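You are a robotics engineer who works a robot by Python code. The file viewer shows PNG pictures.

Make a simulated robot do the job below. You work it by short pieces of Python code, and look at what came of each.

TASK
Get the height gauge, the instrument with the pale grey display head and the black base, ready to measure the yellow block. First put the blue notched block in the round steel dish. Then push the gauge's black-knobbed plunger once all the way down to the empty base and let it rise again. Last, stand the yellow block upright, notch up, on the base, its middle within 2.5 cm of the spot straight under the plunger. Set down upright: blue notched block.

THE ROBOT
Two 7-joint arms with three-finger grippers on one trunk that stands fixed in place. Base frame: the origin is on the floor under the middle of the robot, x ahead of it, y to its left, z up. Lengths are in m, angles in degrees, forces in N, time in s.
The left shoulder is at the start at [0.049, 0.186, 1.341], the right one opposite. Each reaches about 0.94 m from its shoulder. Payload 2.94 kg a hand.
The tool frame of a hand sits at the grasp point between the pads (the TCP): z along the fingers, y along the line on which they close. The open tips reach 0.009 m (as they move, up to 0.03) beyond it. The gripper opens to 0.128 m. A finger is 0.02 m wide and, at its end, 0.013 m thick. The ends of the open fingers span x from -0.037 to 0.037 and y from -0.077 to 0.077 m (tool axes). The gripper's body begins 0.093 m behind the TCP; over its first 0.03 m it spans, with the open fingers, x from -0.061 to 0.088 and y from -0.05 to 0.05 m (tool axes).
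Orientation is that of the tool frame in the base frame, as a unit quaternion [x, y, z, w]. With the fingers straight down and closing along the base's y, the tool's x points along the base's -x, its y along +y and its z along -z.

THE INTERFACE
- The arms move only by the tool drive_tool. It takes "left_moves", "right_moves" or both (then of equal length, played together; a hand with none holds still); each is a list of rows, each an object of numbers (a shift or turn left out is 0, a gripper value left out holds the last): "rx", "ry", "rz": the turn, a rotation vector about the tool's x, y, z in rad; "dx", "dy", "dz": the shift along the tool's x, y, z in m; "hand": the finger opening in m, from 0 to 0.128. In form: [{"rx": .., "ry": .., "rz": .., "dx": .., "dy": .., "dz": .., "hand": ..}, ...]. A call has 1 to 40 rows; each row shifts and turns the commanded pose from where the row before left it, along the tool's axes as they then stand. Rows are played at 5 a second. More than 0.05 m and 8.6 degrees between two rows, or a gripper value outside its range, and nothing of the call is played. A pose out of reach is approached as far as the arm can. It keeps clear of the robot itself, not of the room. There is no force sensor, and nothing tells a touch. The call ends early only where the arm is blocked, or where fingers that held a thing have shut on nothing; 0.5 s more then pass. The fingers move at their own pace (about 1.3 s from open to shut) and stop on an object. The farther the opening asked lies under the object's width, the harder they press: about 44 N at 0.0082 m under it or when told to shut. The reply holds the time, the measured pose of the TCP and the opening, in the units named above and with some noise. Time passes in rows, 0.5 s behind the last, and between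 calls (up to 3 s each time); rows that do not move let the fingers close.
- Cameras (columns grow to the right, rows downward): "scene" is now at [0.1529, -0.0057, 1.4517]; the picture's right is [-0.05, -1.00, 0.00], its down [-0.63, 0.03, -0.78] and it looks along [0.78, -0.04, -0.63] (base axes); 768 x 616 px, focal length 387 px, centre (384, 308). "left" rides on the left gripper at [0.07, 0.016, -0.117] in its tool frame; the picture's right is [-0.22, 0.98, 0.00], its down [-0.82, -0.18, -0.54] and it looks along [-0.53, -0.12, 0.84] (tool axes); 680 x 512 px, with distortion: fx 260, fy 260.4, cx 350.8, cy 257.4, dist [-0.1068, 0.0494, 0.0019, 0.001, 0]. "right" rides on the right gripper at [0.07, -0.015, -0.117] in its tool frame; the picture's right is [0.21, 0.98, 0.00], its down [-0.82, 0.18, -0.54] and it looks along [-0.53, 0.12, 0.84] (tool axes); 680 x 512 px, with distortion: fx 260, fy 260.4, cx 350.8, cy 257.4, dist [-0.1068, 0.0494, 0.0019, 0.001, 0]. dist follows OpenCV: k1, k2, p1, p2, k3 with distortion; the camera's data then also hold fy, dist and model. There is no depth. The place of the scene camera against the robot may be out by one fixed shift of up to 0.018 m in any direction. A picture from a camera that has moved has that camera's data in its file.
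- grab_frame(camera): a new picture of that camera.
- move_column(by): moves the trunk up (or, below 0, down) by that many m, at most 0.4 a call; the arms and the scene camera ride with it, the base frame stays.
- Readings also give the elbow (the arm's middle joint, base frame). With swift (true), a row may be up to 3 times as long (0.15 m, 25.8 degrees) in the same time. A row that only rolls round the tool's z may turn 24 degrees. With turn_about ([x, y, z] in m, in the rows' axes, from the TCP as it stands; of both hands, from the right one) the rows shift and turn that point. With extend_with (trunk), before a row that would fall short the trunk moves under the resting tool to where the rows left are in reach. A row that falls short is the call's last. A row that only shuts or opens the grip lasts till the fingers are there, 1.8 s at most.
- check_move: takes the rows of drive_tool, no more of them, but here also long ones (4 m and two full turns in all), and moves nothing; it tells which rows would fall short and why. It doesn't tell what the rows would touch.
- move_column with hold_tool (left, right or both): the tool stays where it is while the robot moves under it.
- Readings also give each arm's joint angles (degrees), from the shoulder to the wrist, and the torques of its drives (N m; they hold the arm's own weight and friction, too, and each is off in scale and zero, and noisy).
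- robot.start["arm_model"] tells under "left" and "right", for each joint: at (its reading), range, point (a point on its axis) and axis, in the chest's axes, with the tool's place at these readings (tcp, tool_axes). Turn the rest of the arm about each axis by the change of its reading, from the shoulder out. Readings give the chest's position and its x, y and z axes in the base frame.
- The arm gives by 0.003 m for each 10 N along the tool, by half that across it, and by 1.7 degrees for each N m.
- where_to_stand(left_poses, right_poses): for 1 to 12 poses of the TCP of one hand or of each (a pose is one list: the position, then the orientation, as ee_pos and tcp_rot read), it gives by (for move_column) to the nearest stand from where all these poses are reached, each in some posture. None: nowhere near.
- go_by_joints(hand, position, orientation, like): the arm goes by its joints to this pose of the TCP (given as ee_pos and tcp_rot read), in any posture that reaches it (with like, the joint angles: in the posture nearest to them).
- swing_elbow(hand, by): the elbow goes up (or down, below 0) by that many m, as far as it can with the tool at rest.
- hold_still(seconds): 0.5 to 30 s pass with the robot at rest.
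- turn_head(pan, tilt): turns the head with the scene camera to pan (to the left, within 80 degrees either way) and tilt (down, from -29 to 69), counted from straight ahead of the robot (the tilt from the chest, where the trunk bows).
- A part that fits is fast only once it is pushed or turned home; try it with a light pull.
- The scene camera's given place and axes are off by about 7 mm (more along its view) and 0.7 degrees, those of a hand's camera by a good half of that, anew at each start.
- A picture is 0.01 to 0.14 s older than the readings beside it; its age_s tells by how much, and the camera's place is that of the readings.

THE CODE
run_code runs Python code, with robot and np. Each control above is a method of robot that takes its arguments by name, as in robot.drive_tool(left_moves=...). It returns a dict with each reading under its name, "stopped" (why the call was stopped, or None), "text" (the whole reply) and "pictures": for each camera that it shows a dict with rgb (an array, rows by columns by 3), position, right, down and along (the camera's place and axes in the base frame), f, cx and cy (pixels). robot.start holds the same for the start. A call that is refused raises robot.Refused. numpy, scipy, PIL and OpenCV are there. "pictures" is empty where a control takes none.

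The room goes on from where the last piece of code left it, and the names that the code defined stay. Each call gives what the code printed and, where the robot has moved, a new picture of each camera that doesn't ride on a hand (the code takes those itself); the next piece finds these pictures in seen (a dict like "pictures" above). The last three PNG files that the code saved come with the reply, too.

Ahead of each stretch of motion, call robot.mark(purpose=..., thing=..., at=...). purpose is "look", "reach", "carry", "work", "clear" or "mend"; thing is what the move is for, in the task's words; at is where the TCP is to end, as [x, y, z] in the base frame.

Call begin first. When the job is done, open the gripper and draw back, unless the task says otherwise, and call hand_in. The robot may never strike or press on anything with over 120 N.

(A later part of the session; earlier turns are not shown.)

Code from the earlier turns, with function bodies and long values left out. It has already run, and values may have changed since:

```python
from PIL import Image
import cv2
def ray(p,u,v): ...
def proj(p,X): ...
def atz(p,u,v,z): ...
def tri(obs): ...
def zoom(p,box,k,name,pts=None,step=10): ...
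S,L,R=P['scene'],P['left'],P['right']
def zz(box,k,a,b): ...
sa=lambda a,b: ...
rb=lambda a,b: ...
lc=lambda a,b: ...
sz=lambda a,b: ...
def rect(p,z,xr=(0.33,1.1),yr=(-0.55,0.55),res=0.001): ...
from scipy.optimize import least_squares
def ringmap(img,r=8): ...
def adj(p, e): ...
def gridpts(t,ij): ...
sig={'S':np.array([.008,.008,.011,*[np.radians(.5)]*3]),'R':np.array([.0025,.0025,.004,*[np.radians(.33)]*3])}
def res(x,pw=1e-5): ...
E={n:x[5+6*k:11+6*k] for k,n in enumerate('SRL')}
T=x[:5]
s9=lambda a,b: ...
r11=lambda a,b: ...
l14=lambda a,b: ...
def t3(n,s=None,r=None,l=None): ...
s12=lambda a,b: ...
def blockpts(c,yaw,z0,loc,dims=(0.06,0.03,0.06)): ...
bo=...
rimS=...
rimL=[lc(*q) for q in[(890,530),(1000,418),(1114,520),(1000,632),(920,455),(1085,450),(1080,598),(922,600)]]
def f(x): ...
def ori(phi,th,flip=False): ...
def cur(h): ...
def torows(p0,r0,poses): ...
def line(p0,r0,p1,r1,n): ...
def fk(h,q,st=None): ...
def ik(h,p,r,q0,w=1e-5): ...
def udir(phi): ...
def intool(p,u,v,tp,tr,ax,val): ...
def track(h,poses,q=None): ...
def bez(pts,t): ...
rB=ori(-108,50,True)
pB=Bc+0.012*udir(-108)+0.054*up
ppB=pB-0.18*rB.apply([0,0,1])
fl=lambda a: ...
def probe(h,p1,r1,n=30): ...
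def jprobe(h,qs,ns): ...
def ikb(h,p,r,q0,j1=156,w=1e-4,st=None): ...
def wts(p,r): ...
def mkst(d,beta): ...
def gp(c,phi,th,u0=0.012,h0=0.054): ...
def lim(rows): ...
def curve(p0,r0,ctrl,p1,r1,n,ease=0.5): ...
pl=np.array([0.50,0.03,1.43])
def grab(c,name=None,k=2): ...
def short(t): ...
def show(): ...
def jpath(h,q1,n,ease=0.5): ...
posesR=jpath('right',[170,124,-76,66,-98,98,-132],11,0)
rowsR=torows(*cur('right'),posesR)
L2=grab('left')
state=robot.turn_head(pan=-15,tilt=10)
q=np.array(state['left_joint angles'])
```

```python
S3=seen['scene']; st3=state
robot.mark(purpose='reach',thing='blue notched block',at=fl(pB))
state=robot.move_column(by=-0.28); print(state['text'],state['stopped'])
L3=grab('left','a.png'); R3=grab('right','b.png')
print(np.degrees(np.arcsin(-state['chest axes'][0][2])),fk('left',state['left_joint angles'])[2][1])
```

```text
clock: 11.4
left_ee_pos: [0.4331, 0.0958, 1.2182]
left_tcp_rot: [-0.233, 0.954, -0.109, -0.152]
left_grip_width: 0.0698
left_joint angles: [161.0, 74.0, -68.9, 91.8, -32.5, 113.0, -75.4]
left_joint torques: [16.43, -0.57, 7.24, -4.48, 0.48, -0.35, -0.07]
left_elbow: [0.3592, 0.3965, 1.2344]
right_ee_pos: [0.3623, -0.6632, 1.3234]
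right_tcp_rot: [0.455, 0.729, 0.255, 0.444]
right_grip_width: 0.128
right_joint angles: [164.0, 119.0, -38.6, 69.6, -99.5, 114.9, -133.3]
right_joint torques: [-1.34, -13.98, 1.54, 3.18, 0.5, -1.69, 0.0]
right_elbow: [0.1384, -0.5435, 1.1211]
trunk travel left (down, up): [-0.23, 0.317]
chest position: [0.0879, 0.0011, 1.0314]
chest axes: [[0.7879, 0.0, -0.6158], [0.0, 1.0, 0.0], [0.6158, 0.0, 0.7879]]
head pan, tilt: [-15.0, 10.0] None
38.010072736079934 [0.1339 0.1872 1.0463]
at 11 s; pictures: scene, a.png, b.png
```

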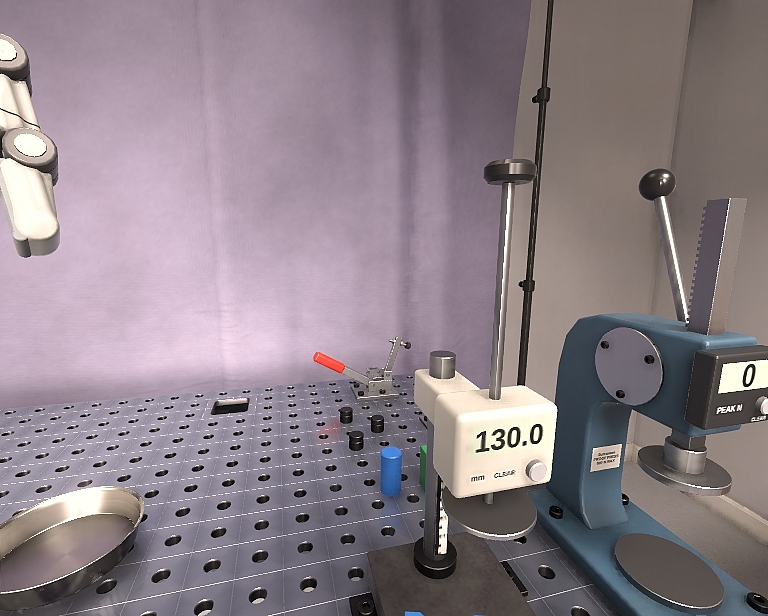

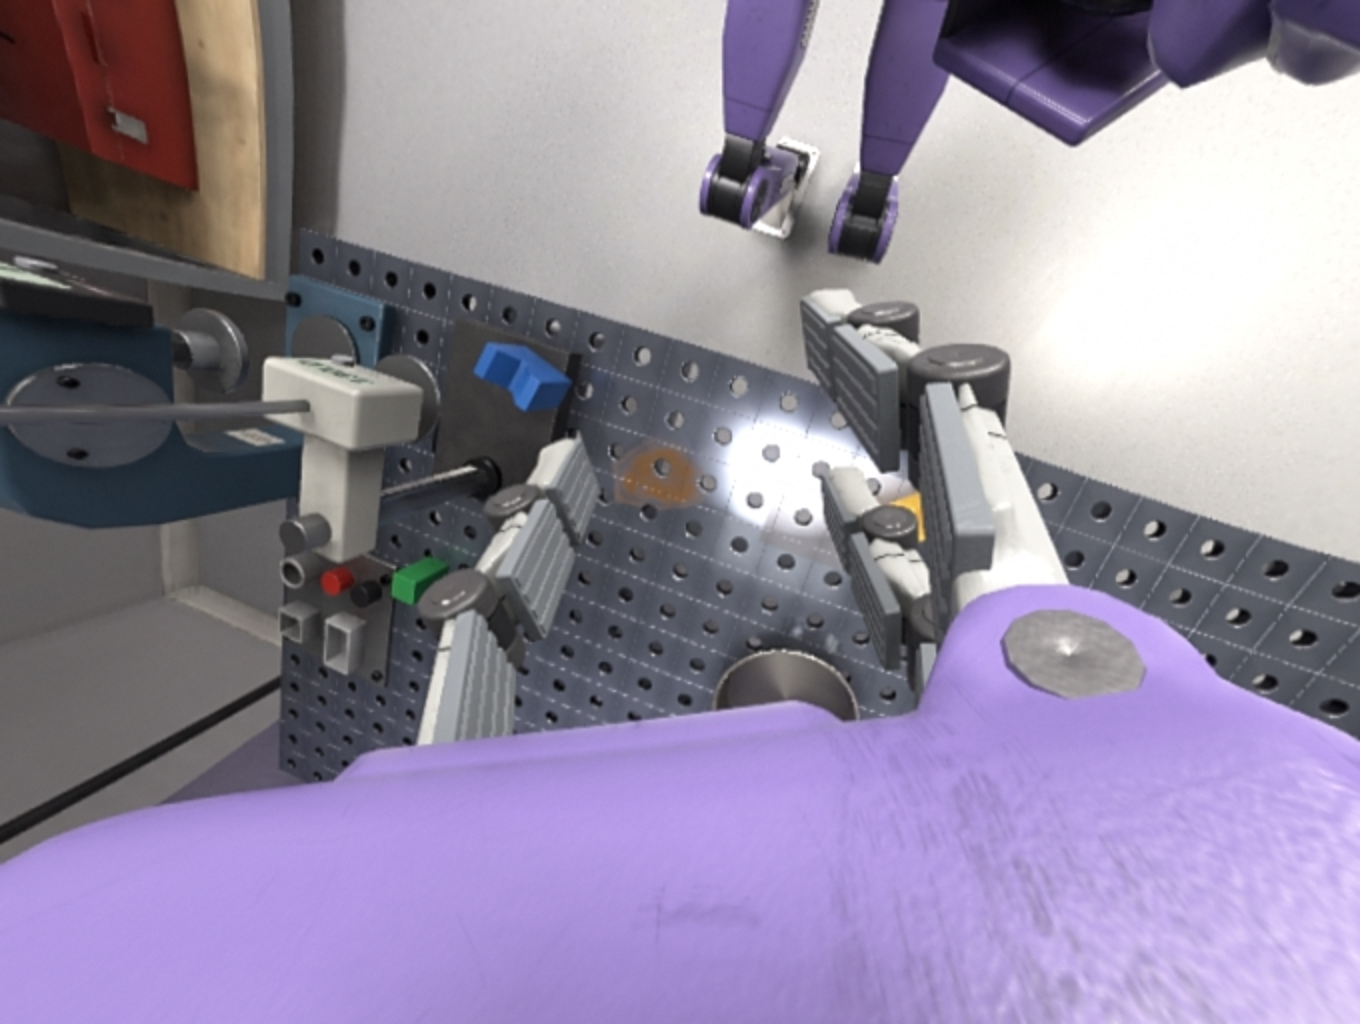

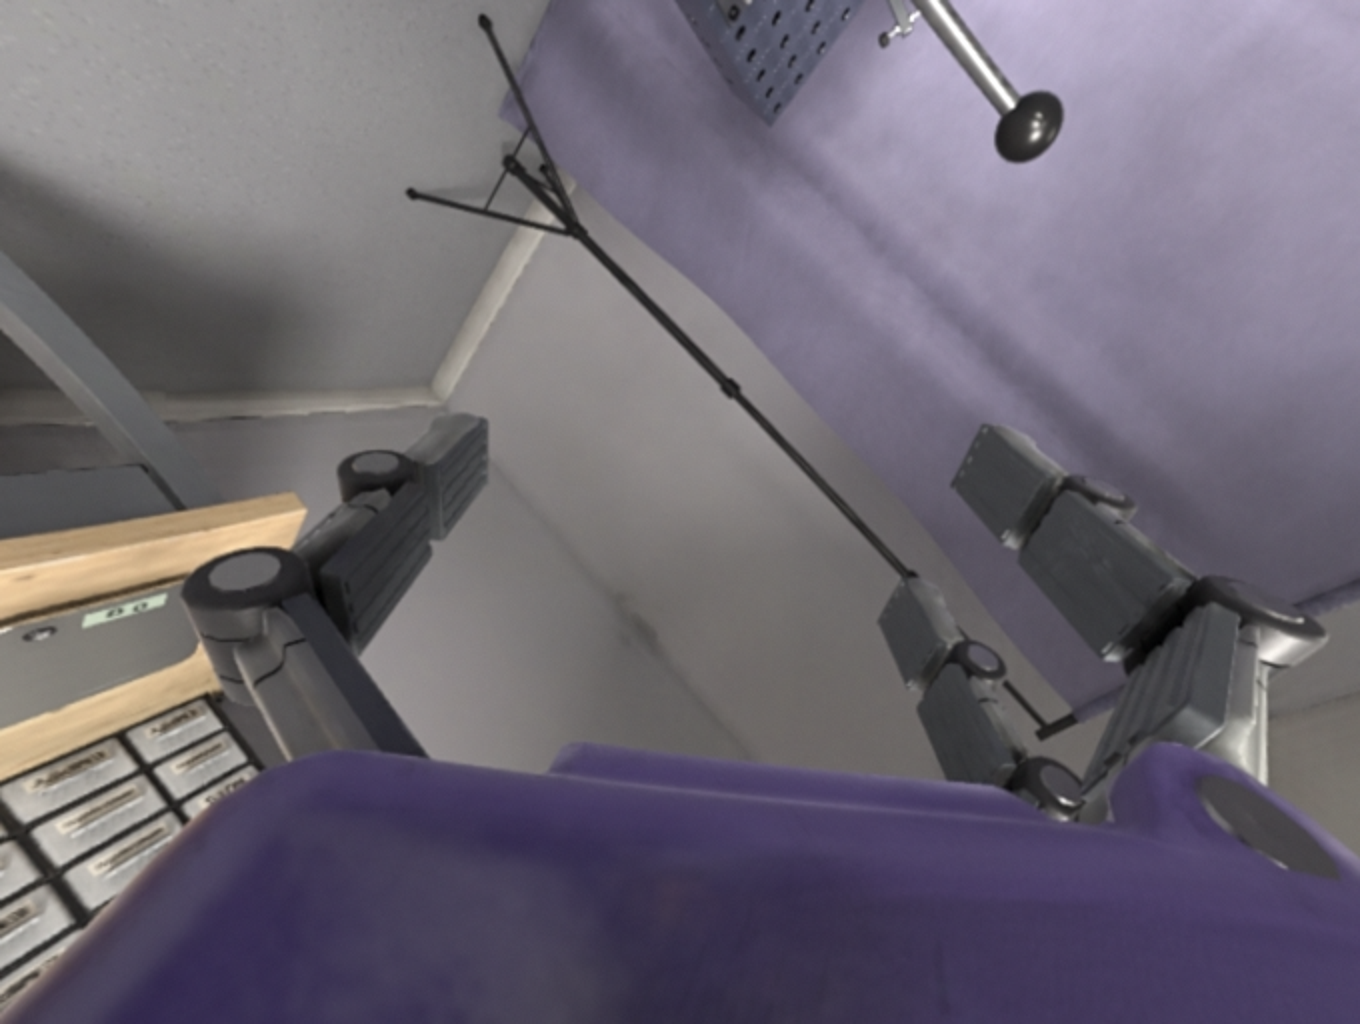

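```python
S4=seen['scene']
poses=curve(*cur('left'),[],ppB,rB,12,0)+line(ppB,rB,pB,rB,6)
print(short(robot.check_move(left_moves=torows(*cur('left'),poses))['text']))
q=np.array(state['left_joint angles'])
for t,ps in zip(track('left',poses),poses):
    q,e=ikb('left',*ps,q,160); print(np.round(t[0]),np.round(q),round(e,3))
q=np.array(state['left_joint angles'])
for i in range(7):
  for dj in (-60,60):
    print(i+1,dj,short(robot.check_move(left_moves=torows(*cur('left'),jpath('left',q+dj*np.eye(7)[i],40,0)))['text'])[:200])
```

```text
every row is in reach
[159.  75. -70.  94. -32. 109. -74.] [160.  75. -71.  94. -32. 109. -74.] 0.0
[157.  76. -71.  95. -32. 105. -72.] [160.  76. -75.  95. -31. 104. -73.] 0.0
[155.  77. -72.  96. -32. 102. -70.] [160.  77. -78.  97. -30. 100. -72.] 0.0
[154.  78. -72.  98. -32.  98. -68.] [160.  78. -82.  98. -29.  96. -72.] 0.0
[152.  78. -73.  99. -31.  94. -67.] [160.  79. -85.  99. -28.  92. -71.] 0.0
[150.  79. -74. 101. -31.  90. -65.] [160.  80. -88. 101. -27.  88. -70.] 0.0
[148.  80. -75. 102. -31.  86. -64.] [160.  80. -91. 102. -26.  83. -69.] 0.0
[146.  80. -76. 103. -31.  82. -62.] [160.  81. -95. 103. -25.  79. -69.] 0.0
[144.  81. -77. 104. -31.  78. -61.] [160.  81. -98. 104. -24.  75. -68.] 0.0
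[143.  81. -78. 106. -31.  74. -59.] [ 160.   81. -101.  106.  -23.   70.  -68.] 0.0
[141.  82. -79. 107. -30.  70. -58.] [ 160.   81. -104.  107.  -21.   66.  -68.] 0.0
[139.  82. -80. 108. -30.  66. -57.] [ 160.   81. -107.  108.  -19.   61.  -68.] 0.0
[138.  80. -81. 110. -32.  61. -55.] [ 160.   79. -109.  110.  -19.   56.  -68.] 0.0
[137.  78. -82. 113. -34.  57. -54.] [ 160.   76. -111.  112.  -18.   51.  -69.] 0.0
[137.  75. -83. 114. -36.  53. -52.] [ 160.   73. -113.  114.  -17.   46.  -70.] 0.0
[136.  72. -85. 116. -39.  48. -51.] [ 160.   70. -115.  116.  -16.   41.  -71.] 0.0
[136.  69. -86. 117. -41.  44. -49.] [ 160.   66. -117.  116.  -13.   36.  -74.] 0.0
[136.  66. -88. 117. -44.  40. -47.] [ 160.   61. -119.  117.  -10.   31.  -77.] 0.0
1 -60 rows 32, 35, 36, 37, 38, 39, 40 | the arm would meet the robot's body  short by 0.01 m and 2.0 degrees
1 60 rows 11, 13, 15, 17, 19, 21, 23, 24, 25, 27, 29, 30, 32, 34, 35, 36, 37, 38, 39, 40 | joint 1, 6 at its end (1 is at the shoulder)  short by 0.008 m and 1.0 degrees
2 -60 rows 40 | the arm would meet the robot's body  short by 0.009 m and 1.0 degrees
2 60 every row is in reach
3 -60 every row is in reach
3 60 every row is in reach
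4 -60 every row is in reach
4 60 rows 20, 21, 22, 23, 24, 25, 26, 27, 28, 29, 30, 31, 32, 33, 34, 35, 36, 37, 38, 39, 40 | the arm would meet the robot's body  short by 0.005 m and 1.0 degrees
5 -60 every row is in reach
5 60 every row is in reach
6 -60 every row is in reach
6 60 rows 5, 6, 7, 8, 9, 10, 11, 12, 13, 14, 15, 16, 17, 18, 19, 20, 21, 22, 23, 24, 25, 26, 27, 28, 29, 30, 31, 32, 33, 34, 35, 36, 37, 38, 39, 40 | joint 1, 6 at its end (1 is at the shoulder)  short by 
7 -60 every row is in reach
7 60 every row is in reach
at 11 s; pictures: scene
```

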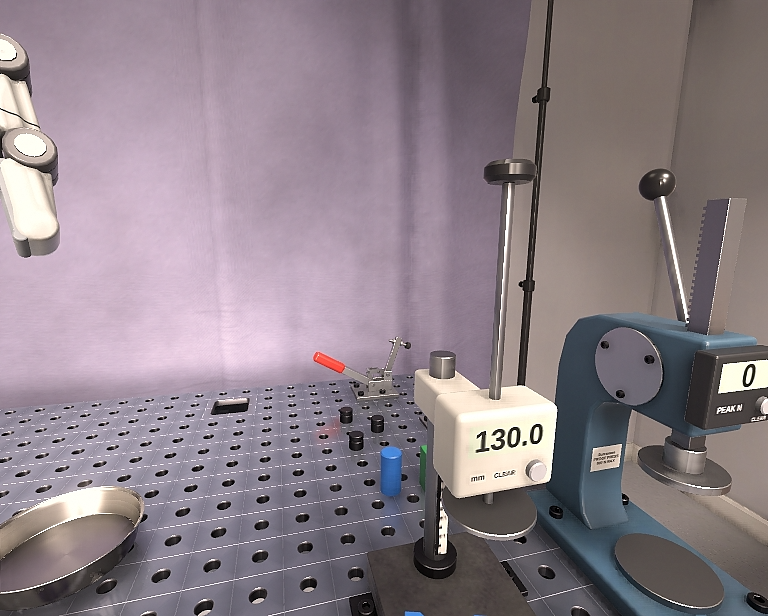

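```python
def brief():
    for k in ('clock','left_ee_pos','left_tcp_rot','left_grip_width','left_joint angles','left_joint torques','left_elbow','right_ee_pos','chest position','stopped'): print(k,state.get(k))
poses=[(p,r,0.07) for p,r in curve(*cur('left'),[],ppB,rB,14,0.5)]
robot.mark(purpose='reach',thing='blue notched block',at=fl(pB))
state=robot.drive_tool(left_moves=torows(*cur('left'),poses)); print(state['text'])
L4=grab('left','a.png')
```

```text
clock: 14.6
left_ee_pos: [0.5157, 0.007, 1.048]
left_tcp_rot: [-0.532, 0.734, -0.25, -0.339]
left_grip_width: 0.0698
left_joint angles: [160.8, 81.1, -107.9, 107.7, -19.0, 61.2, -67.9]
left_joint torques: [18.23, -0.76, 10.51, -4.1, 1.17, -0.44, 0.09]
left_elbow: [0.3485, 0.4348, 1.2044]
right_ee_pos: [0.3646, -0.662, 1.3232]
right_tcp_rot: [0.455, 0.729, 0.254, 0.444]
right_grip_width: 0.128
right_joint angles: [163.9, 119.0, -38.5, 69.5, -99.5, 114.9, -133.3]
right_joint torques: [-0.82, -14.59, 1.88, 2.69, 0.43, -1.61, 0.04]
right_elbow: [0.1384, -0.5435, 1.1211]
left joints allow a turn about the tool's z of: [0.0, -240.0]
trunk travel left (down, up): [-0.23, 0.317]
chest position: [0.0884, 0.0011, 1.0309]
chest axes: [[0.7874, 0.0, -0.6164], [0.0, 1.0, 0.0], [0.6164, 0.0, 0.7874]]
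head pan, tilt: [-15.0, 10.0]
at 15 s; pictures: scene, a.png
```

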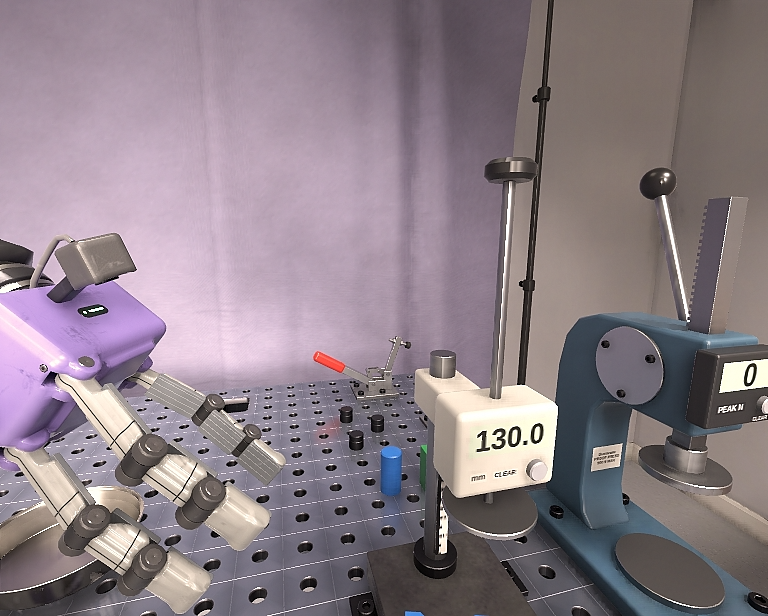

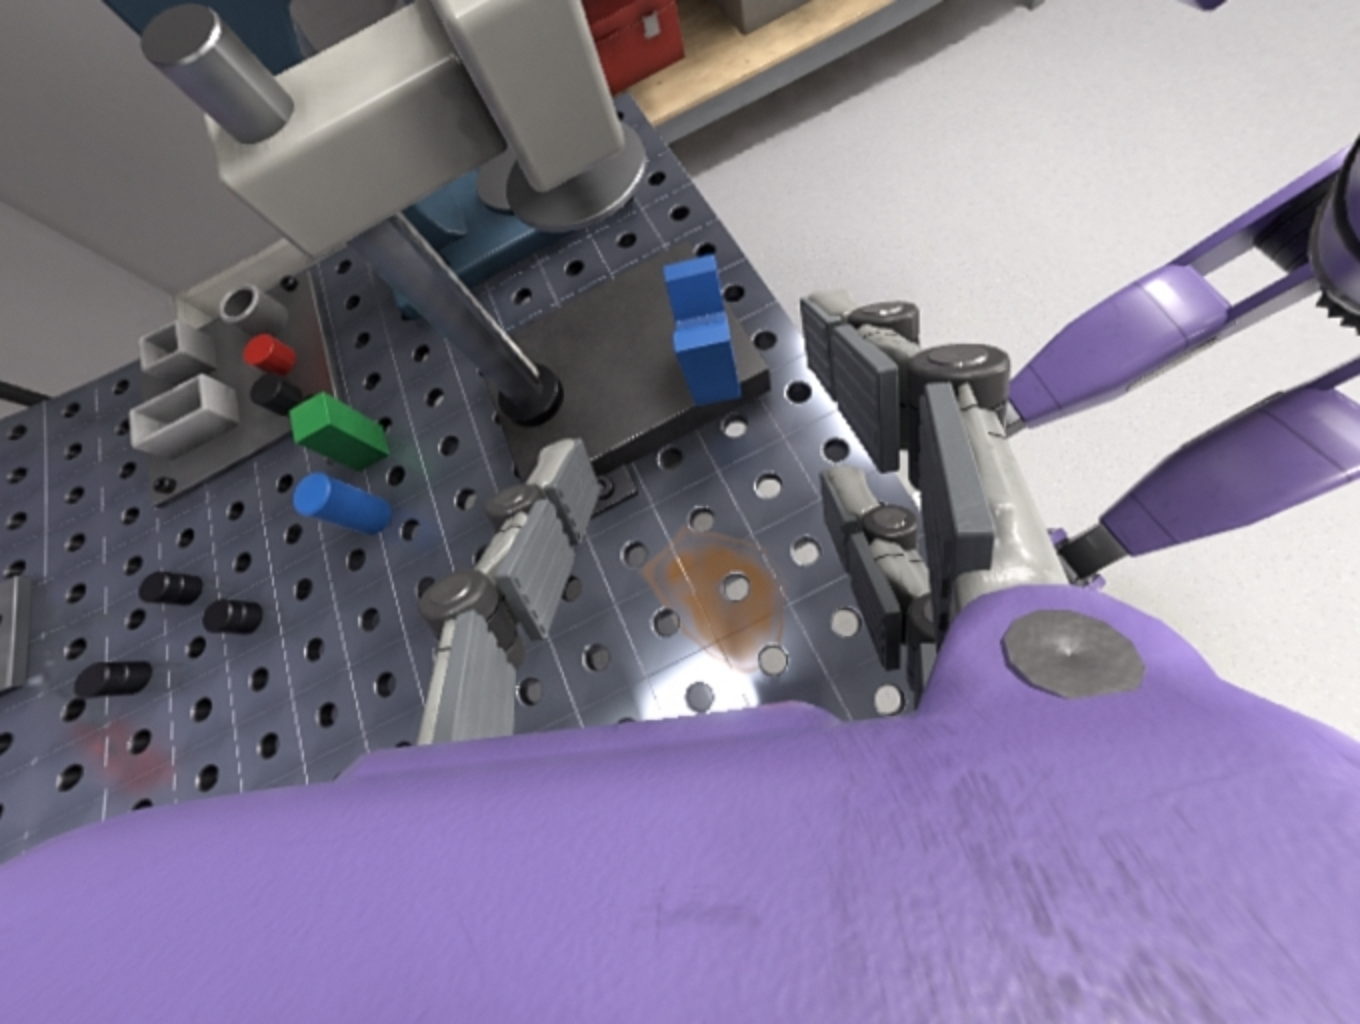

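```python
S5=seen['scene']; st4=state
def findholes(p,n,minacc=6.5):
    pa=adj(p,E[n]); img=rect(pa,T[2]); acc=ringmap(img); out=[]
    hsv=cv2.cvtColor(cv2.blur(img,(25,25)),cv2.COLOR_RGB2HSV)
    for i in range(0,11):
        for j in range(-9,11):
            X=gridpts(T,np.array([[i,j]]))[0]
            d=X-pa['position']
            if d@pa['along']<0.05 or -d[2]/np.linalg.norm(d)<0.45: continue
            uv=proj(pa,X)[0]; H_,W_=p['rgb'].shape[:2]
            if not(12<uv[0]<W_-12 and 12<uv[1]<H_-12): continue
            u0,v0=int(round((0.55-X[1])*1000)),int(round((1.1-X[0])*1000))
            w=acc[v0-7:v0+8,u0-7:u0+8]; b,a=np.unravel_index(w.argmax(),w.shape)
            if max(abs(a-7),abs(b-7))>5 or w.max()<minacc or w.max()<1.45*np.median(w) or hsv[v0,u0,1]>70: continue
            da=0.5*(w[b,a-1]-w[b,a+1])/(w[b,a-1]-2*w[b,a]+w[b,a+1]); db=0.5*(w[b-1,a]-w[b+1,a])/(w[b-1,a]-2*w[b,a]+w[b+1,a])
            out.append((i,j,*proj(pa,[1.1-(v0-7+b+db)*.001,0.55-(u0-7+a+da)*.001,T[2]])[0]))
    return np.array(out)
views=[(S,'S'),(R,'R'),(L,'L'),(L2,'L'),(L3,'L'),(L4,'L'),(S4,'S')]
VH=[(p,n,findholes(p,n,5.5 if i<3 else 6.5)) for i,(p,n) in enumerate(views)]
def ba(VH,pw=1e-5,verbose=True):
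    sv=np.array([.0007]*3+[np.radians(.1)]*3)
    def res(x):
        r=[(x[4:5]-0.05)/pw]+[x[5+6*k:11+6*k]/sig[n] for k,n in enumerate('SRL')]
        for m,(p,n,h) in enumerate(VH):
            k='SRL'.index(n); ev=x[23+6*m:29+6*m]
            d=((proj(adj(p,x[5+6*k:11+6*k]+ev),gridpts(x[:5],h[:,:2]))-h[:,2:])/0.5).ravel()
            r+=[np.sign(d)*np.sqrt(np.log1p(d*d)),ev/sv]
        return np.concatenate(r)
    sol=least_squares(res,np.r_[T,E['S'],E['R'],E['L'],np.zeros(6*len(VH))],x_scale=0.01); x=sol.x
    print(x[:5],np.sqrt(np.diag(np.linalg.inv(sol.jac.T@sol.jac)))[:5])
    out=[]
    for k,n in enumerate('SRL'): print(n,x[5+6*k:8+6*k],np.degrees(x[8+6*k:11+6*k]))
    for m,(p,n,h) in enumerate(VH):
        k='SRL'.index(n); ev=x[23+6*m:29+6*m]; pa=adj(p,x[5+6*k:11+6*k]+ev); out.append(pa)
        if verbose: print(m,n,len(h),np.median(np.abs(proj(pa,gridpts(x[:5],h[:,:2]))-h[:,2:]),0),ev[:3],np.degrees(ev[3:]))
    return x[:5],{n:x[5+6*k:11+6*k] for k,n in enumerate('SRL')},out
ba(VH,1e-2,False)
T,E,AV=ba(VH)
zoom(L4,(315,115,395,215),12,'a.png'); zoom(L3,(225,155,305,225),14,'b.png'); zoom(S4,(0,470,170,616),7,'c.png')
print(S5['position'])
```

```text
[ 0.4246 -0.0007  0.8499 -0.0009  0.0498] [0.0012 0.0014 0.0022 0.0023 0.0001]
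S [0.0025 0.0042 0.0108] [-0.4066  0.3521 -0.4902]
R [-0.0002 -0.0012 -0.0012] [0.2907 0.3543 0.2477]
L [0.0017 0.0045 0.0013] [-0.0724 -0.0425 -0.3102]
[ 0.4251 -0.001   0.8477 -0.0009  0.05  ] [0.0012 0.0014 0.002  0.0023 0.    ]
S [0.0028 0.0044 0.01  ] [-0.4094  0.3494 -0.4888]
R [-0.0008 -0.0011 -0.0025] [0.2761 0.3352 0.2397]
L [0.0014 0.005  0.0011] [-0.0757 -0.0139 -0.3091]
0 S 155 [0.0879 0.069 ] [-0.0001  0.0001  0.0001] [-0.0165 -0.0163 -0.0157]
1 R 98 [0.2026 0.1422] [-0.0001 -0.0001 -0.0001] [0.0253 0.0308 0.022 ]
2 L 106 [0.1534 0.1694] [-0.0001  0.0002 -0.0006] [-0.0135 -0.0024 -0.058 ]
3 L 60 [0.2158 0.1126] [ 0.0001 -0.0002 -0.0003] [ 0.0647  0.0577 -0.0099]
4 L 71 [0.1065 0.1169] [0.0003 0.0004 0.0004] [-0.029  -0.0394  0.0219]
5 L 46 [0.1078 0.1958] [-0.0002 -0.      0.0005] [-0.0291 -0.0172  0.0176]
6 S 3 [0.3895 0.1647] [ 0.0001 -0.     -0.    ] [ 0.0002  0.0303 -0.0039]
[ 0.2707 -0.0308  1.2113]
at 15 s; pictures: a.png, b.png, c.png
```

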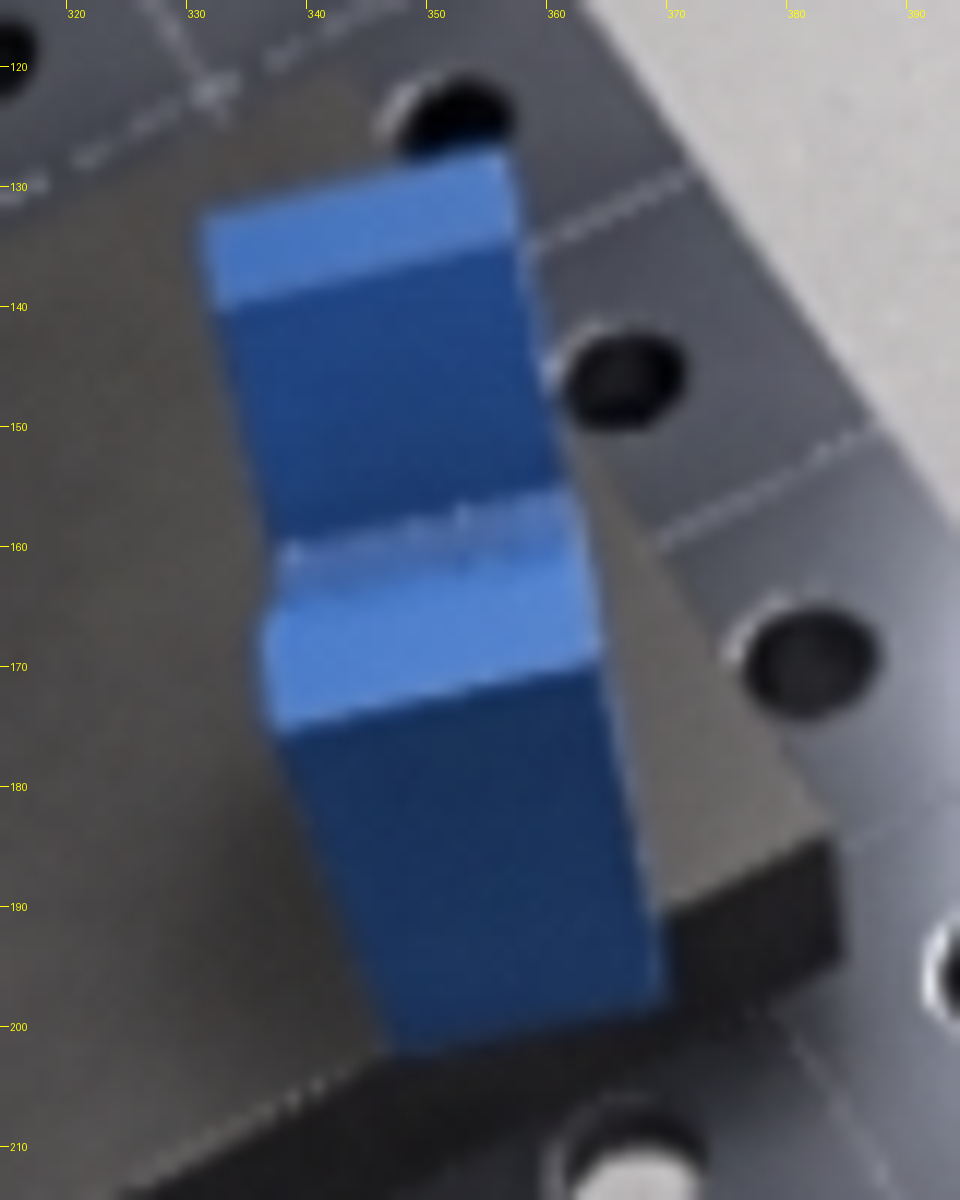

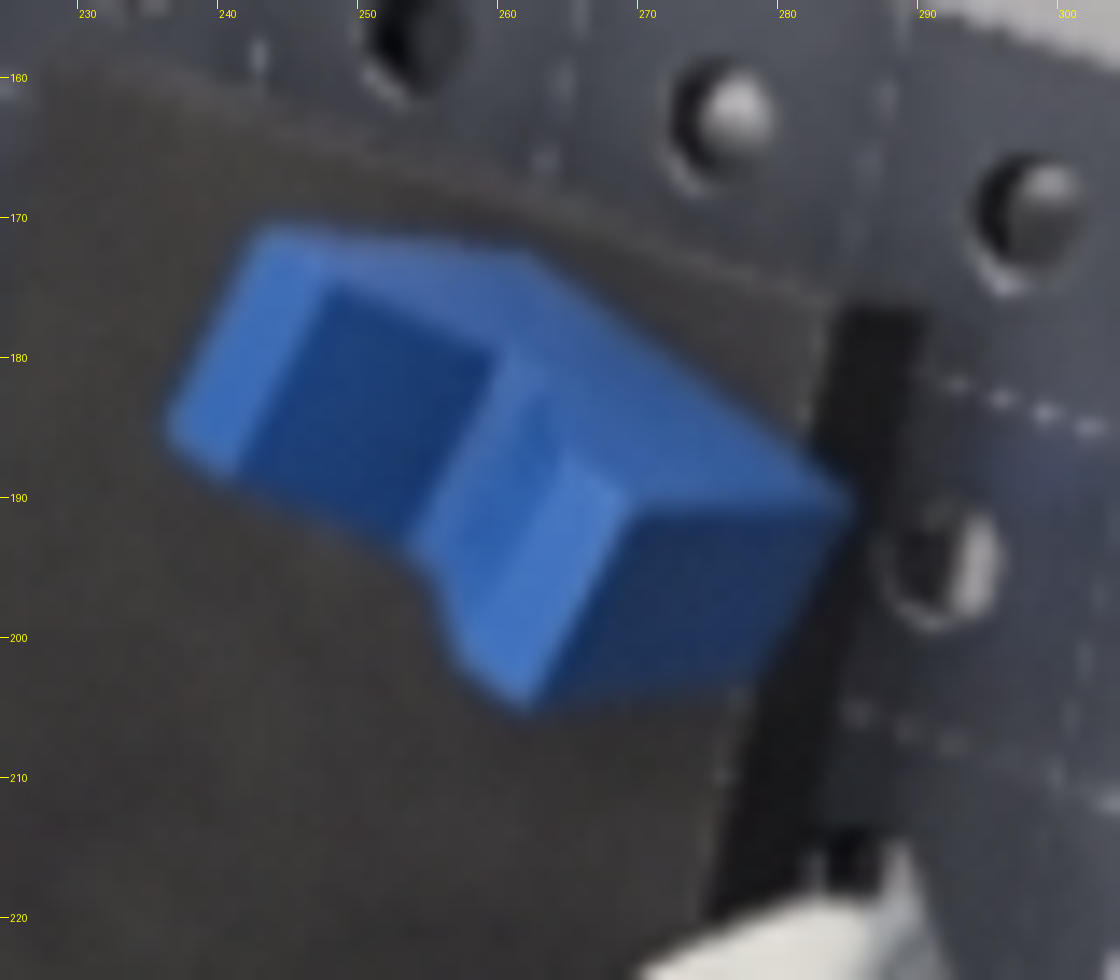

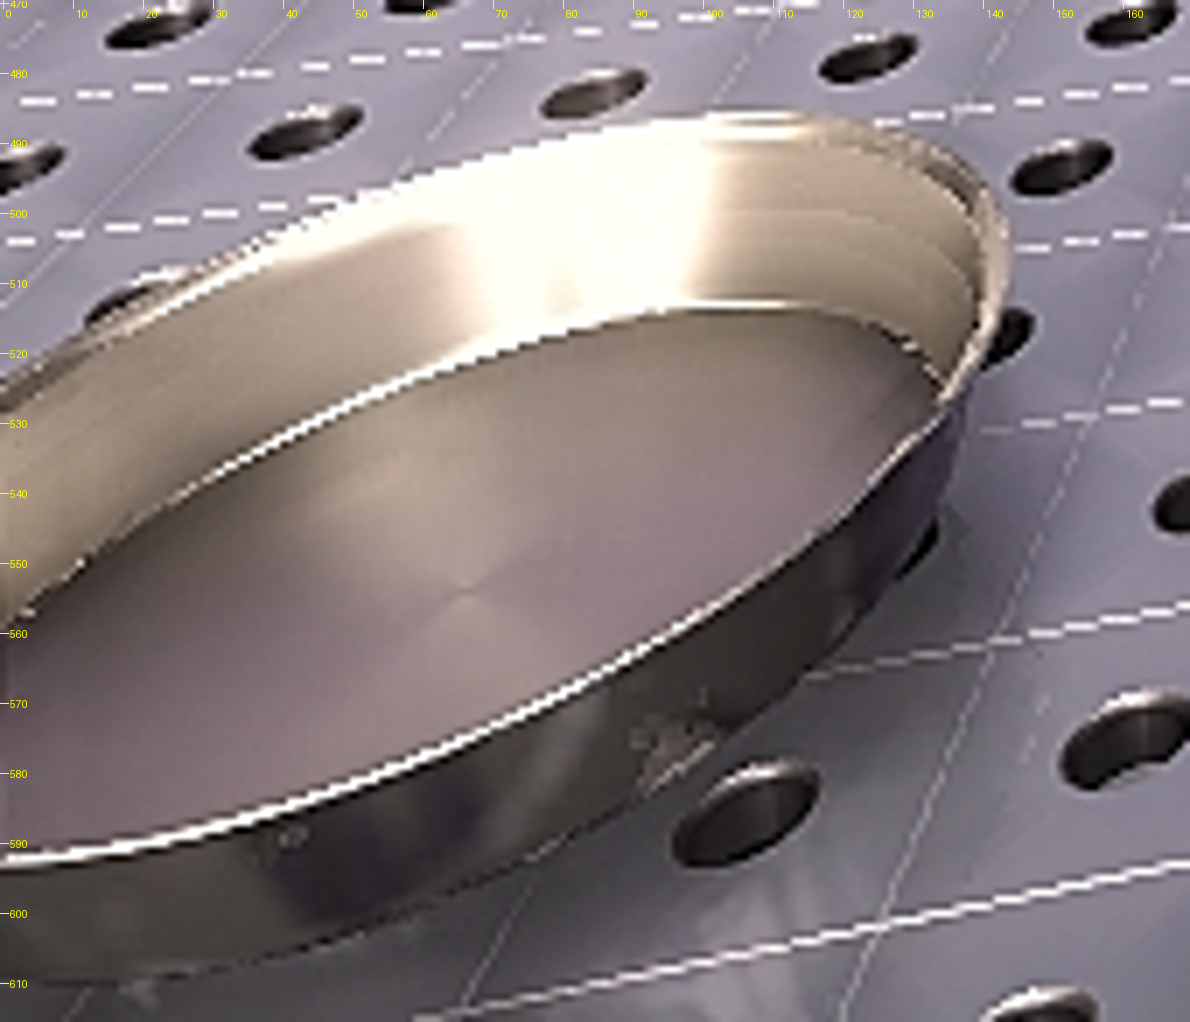

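```python
s7=lambda a,b:zz((0,470),7,a,b)
pa=adj(S4,E['S'])
pts=[s7(*q) for q in [(745,813),(1135,738),(1062,166),(868,57),(594,93),(304,131),(159,22)]]+[(548,572),(366,519),(309,571),(262,554),(299,606),(211,536),(270,481),(331,489),(200,476),(272,440)]
hh=[]
for q in pts:
    X=atz(pa,*q,T[2]); ij=np.round((X[:2]-T[:2])/0.05); print(q,X[:2]-gridpts(T,ij[None])[0,:2],ij); hh.append((*ij,*q))
Image.fromarray(rect(pa,T[2])).save('a.png')
```

```text
(105.92857142857143, 585.6428571428571) [ 0.0088 -0.    ] [5. 3.]
(161.64285714285714, 574.9285714285714) [ 0.0085 -0.0019] [5. 2.]
(151.21428571428572, 493.2142857142857) [ 0.0108 -0.0001] [8. 3.]
(123.5, 477.64285714285717) [0.011  0.0007] [9. 4.]
(84.35714285714286, 482.7857142857143) [0.0112 0.0011] [9. 5.]
(42.92857142857143, 488.2142857142857) [0.0115 0.0021] [9. 6.]
(22.214285714285715, 472.64285714285717) [0.0131 0.0034] [10.  7.]
(548, 572) [ 0.0062 -0.0068] [ 3. -6.]
(366, 519) [-0.0148  0.018 ] [ 6. -3.]
(309, 571) [ 0.0236 -0.0048] [ 4. -1.]
(262, 554) [ 0.0105 -0.0046] [ 5. -0.]
(299, 606) [-0.015  0.008] [ 4. -1.]
(211, 536) [0.0043 0.006 ] [6. 1.]
(270, 481) [-0.002  -0.0111] [ 8. -0.]
(331, 489) [0.0068 0.0036] [ 7. -2.]
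(200, 476) [-0.013  -0.0088] [9. 2.]
(272, 440) [ 0.0196 -0.0126] [10. -0.]
at 15 s; pictures: a.png
```

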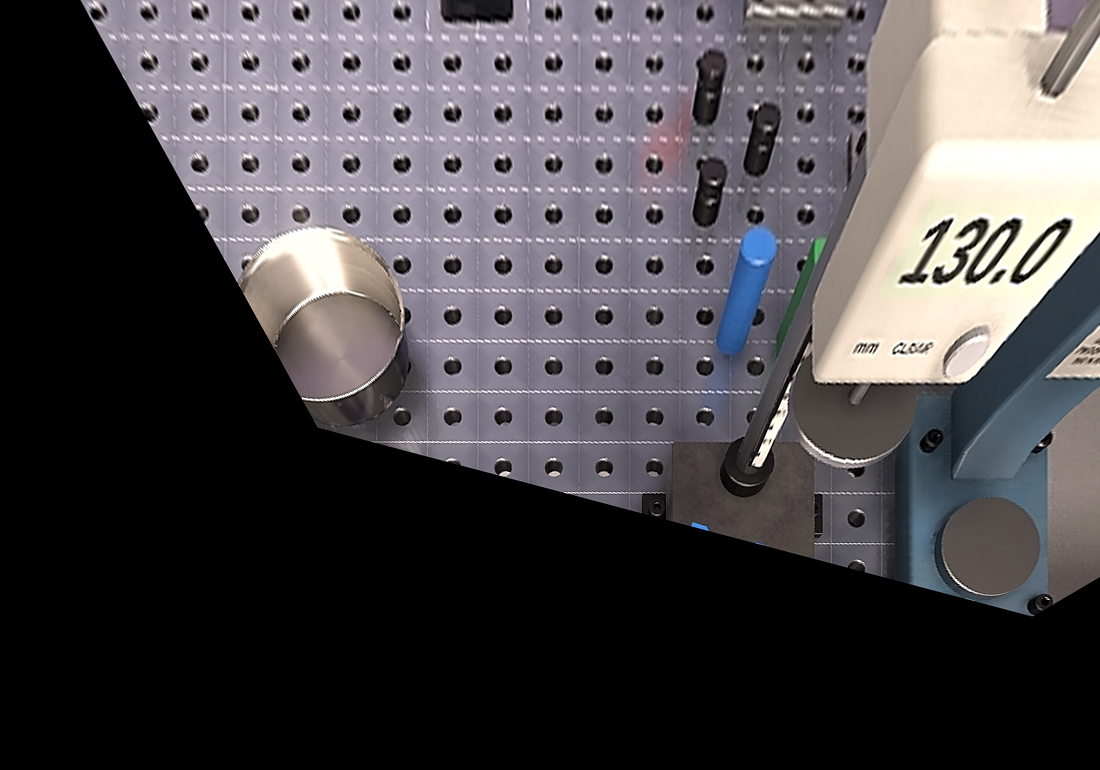

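```python
hh=[]
for (u,v) in [(402,417),(452,417),(553,417),(654,417),(553,467),(654,467),(856,518),(452,316),(654,316),(351,214),(553,214),(805,214),(199,163),(402,163),(604,163),(149,63),(351,63),(604,63),(806,63)]:
    X=np.array([1.1-v*.001,0.55-u*.001,T[2]]); ij=np.round((X[:2]-[0.01,0]-T[:2])/0.05); hh.append((*ij,*proj(pa,X)[0]))
hh=np.array(hh)
def fitview(p,n,h):
    def f(e): return np.r_[((proj(adj(p,E[n]+e),gridpts(T,h[:,:2]))-h[:,2:])/0.4).ravel(),e/np.array([.01]*3+[np.radians(.15)]*3)]
    so=least_squares(f,np.zeros(6),x_scale=.01,loss='soft_l1'); print('view',so.x[:3],np.degrees(so.x[3:]),np.abs(so.fun[:-6]).mean()*.4); return adj(p,E[n]+so.x)
S4a=fitview(S4,'S',hh); S1,R1,L1,L2a,L3a,L4a=AV[:6]
print(S4a['position']-S4['position'],S1['position']-S['position'])
a12=lambda a,b:zz((315,115),12,a,b); b14=lambda a,b:zz((225,155),14,a,b)
obs=[(S1,a,b) for a,b in bo]+[(L4a,l,a12(*q)) for l,q in [((-1,-1,1),(194,214)),((-1,1,1),(509,143)),((1,-1,1),(268,738)),((1,1,1),(601,660)),((1,-1,0),(395,1060)),((1,1,0),(672,1003))]]+\
 [(L3a,l,b14(*q)) for l,q in [((-1,1,1),(260,220)),((-1,-1,1),(157,435)),((1,-1,1),(528,718)),((1,1,1),(640,503)),((1,1,0),(860,497)),((-1,1,0),(530,250))]]
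so=least_squares(lambda x:np.concatenate([proj(c,blockpts(x[:2],x[3],x[2],l,x[4:7]))[0]-q for c,l,q in obs]),[.47,-.134,.877,1.25,.06,.03,.06]); print('blue',so.x,np.degrees(so.x[3]),np.round(so.fun,1)); BB=so.x
print('base corner',tri([(L4a,*a12(835,828)),(L3a,*b14(840,298)),(S1,*s9(306,935))]))
print('dish c',tri([(S1,*sa(689,350)),(R1,*rb(836,738)),(L1,*lc(998,512)),(S4a,*s7(465,594))]))
rim4=[s7(*q) for q in [(0,383),(350,203),(600,126),(790,111),(950,155),(1015,260),(950,405),(750,595),(500,730),(250,825),(0,866)]]
def f(x): return [np.linalg.norm(atz(c,*q,x[2])[:2]-x[:2])-x[3] for c,qs in((S1,rimS),(L1,rimL),(S4a,rim4)) for q in qs]
so=least_squares(f,[.72,.2,.88,.07]); print('rim',so.x,np.abs(so.fun).max())
print('floor r',[np.linalg.norm(atz(S4a,*s7(*q),0.852)[:2]-so.x[:2]).round(4) for q in[(30,615),(400,392),(750,310),(920,360)]])
zoom(S4,(420,140,580,420),4,'a.png'); zoom(S5,(0,210,310,616),3,'b.png',step=20)
```

```text
view [-0.0012  0.0038 -0.0037] [-0.0617  0.0266 -0.0023] 0.15212881049573326
[ 0.0042 -0.0028 -0.0091] [ 0.0049 -0.003  -0.0098]
blue [ 0.4711 -0.1349  0.8789  1.2578  0.0603  0.0304  0.0619] 72.06662920354563 [-0.4  0.1  0.1 -0.2 -0.3 -0.2  0.2  0.4  0.  -0.1 -0.6  0.2  0.1  0.3 -0.4  0.1 -0.1 -0.3  0.1  0.  -0.3  0.1 -0.2  0.   0.1  0.1 -0.  -0.3 -0.3
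 -0.7 -0.2 -0.1  0.1  0.  -0.3 -0.1]
base corner (array([ 0.4408, -0.1114,  0.8786]), [array([-0. ,  0.1]), array([ 0. , -0.1]), array([ 0.1, -0.1])])
dish c (array([0.7203, 0.202 , 0.8578]), [array([-0.1,  0.1]), array([ 0. , -0.2]), array([0.1, 0.2]), array([ 0.3, -0.4])])
rim [0.718  0.201  0.8895 0.0758] 0.003473711674931129
floor r [np.float64(0.0717), np.float64(0.0736), np.float64(0.0719), np.float64(0.0674)]
at 15 s; pictures: a.png, b.png
```

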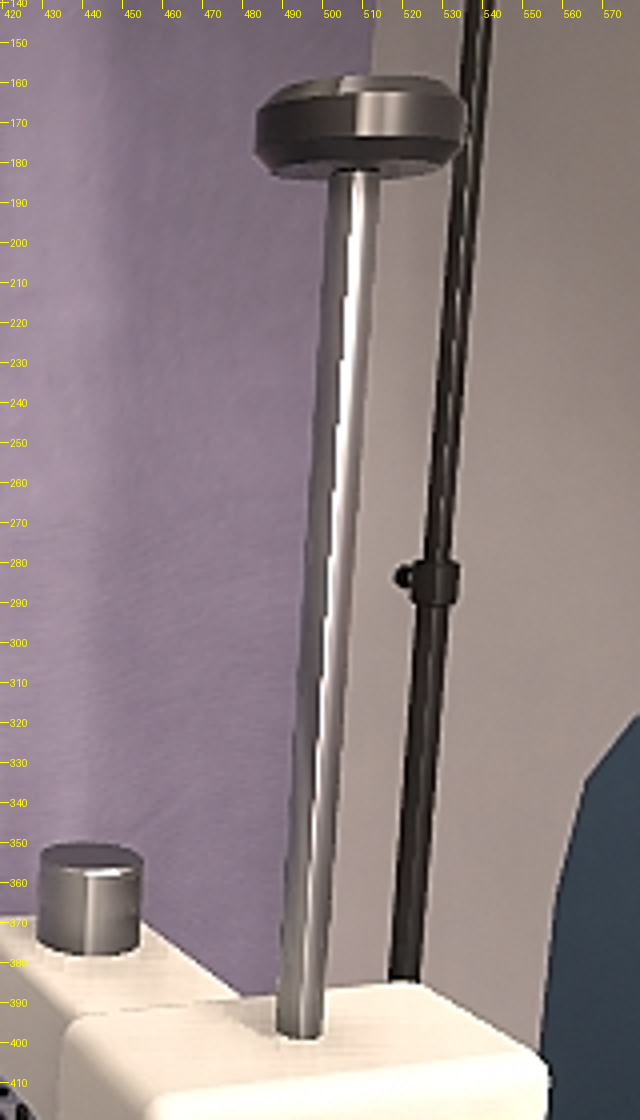

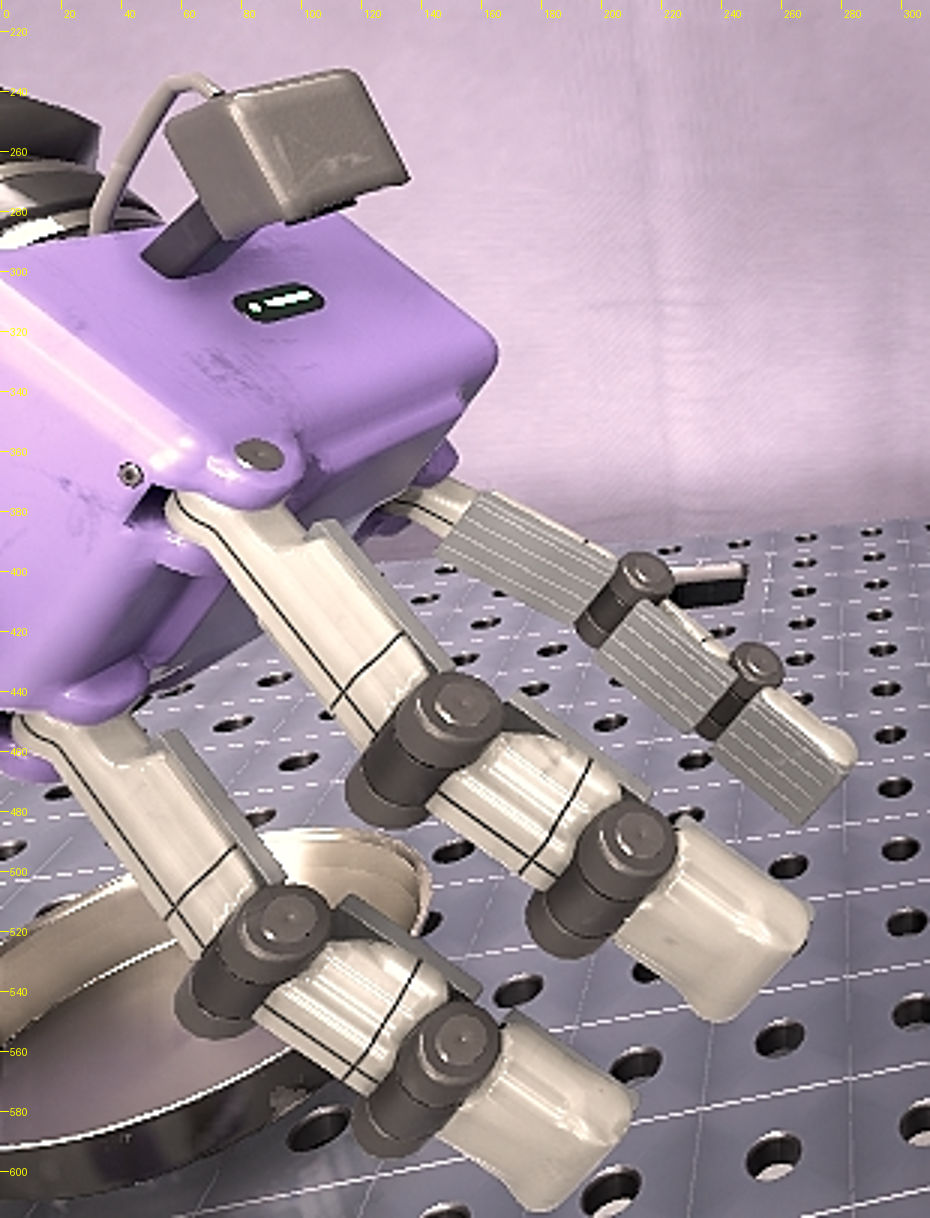

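```python
def adjS(p):
    q=adj(p,np.r_[0,0,0,E['S'][3:]+np.radians([-.03,.01,0])]); q['position']=np.array(p['position'])+[0.0044,-0.0029,-0.0093]; return q
adjL=lambda p:adj(p,E['L'])
Bc=np.array([0.4711,-0.1349,0.8786]); Dc=np.array([0.719,0.2015,0.8575])
pB,rB=gp(Bc,-108,50,0.012,0.054)
poses=[(p,r,0.07) for p,r in curve(*cur('left'),[],pB,rB,9,0.7)]
rows=torows(*cur('left'),poses); t=robot.check_move(left_moves=rows)['text']; print(lim(rows),t)
robot.mark(purpose='reach',thing='blue notched block',at=fl(pB))
state=robot.drive_tool(left_moves=rows+[{'hand':0.018}]); brief(); print(pB)
L5=grab('left','a.png')
```

```text
(np.float64(0.0268), np.float64(0.06)) every row is in reach
clock 17.6
left_ee_pos [0.4752, -0.1215, 0.9312]
left_tcp_rot [-0.532, 0.733, -0.248, -0.344]
left_grip_width 0.03
left_joint angles [160.3, 61.2, -119.7, 116.5, -8.6, 31.7, -78.1]
left_joint torques [20.88, 2.48, 9.42, -4.08, 0.81, -0.19, -0.02]
left_elbow [0.4179, 0.3289, 1.2267]
right_ee_pos [0.3644, -0.662, 1.3232]
chest position [0.0882, 0.0011, 1.0311]
stopped None
[ 0.4748 -0.1235  0.9326]
at 18 s; pictures: scene, a.png
```

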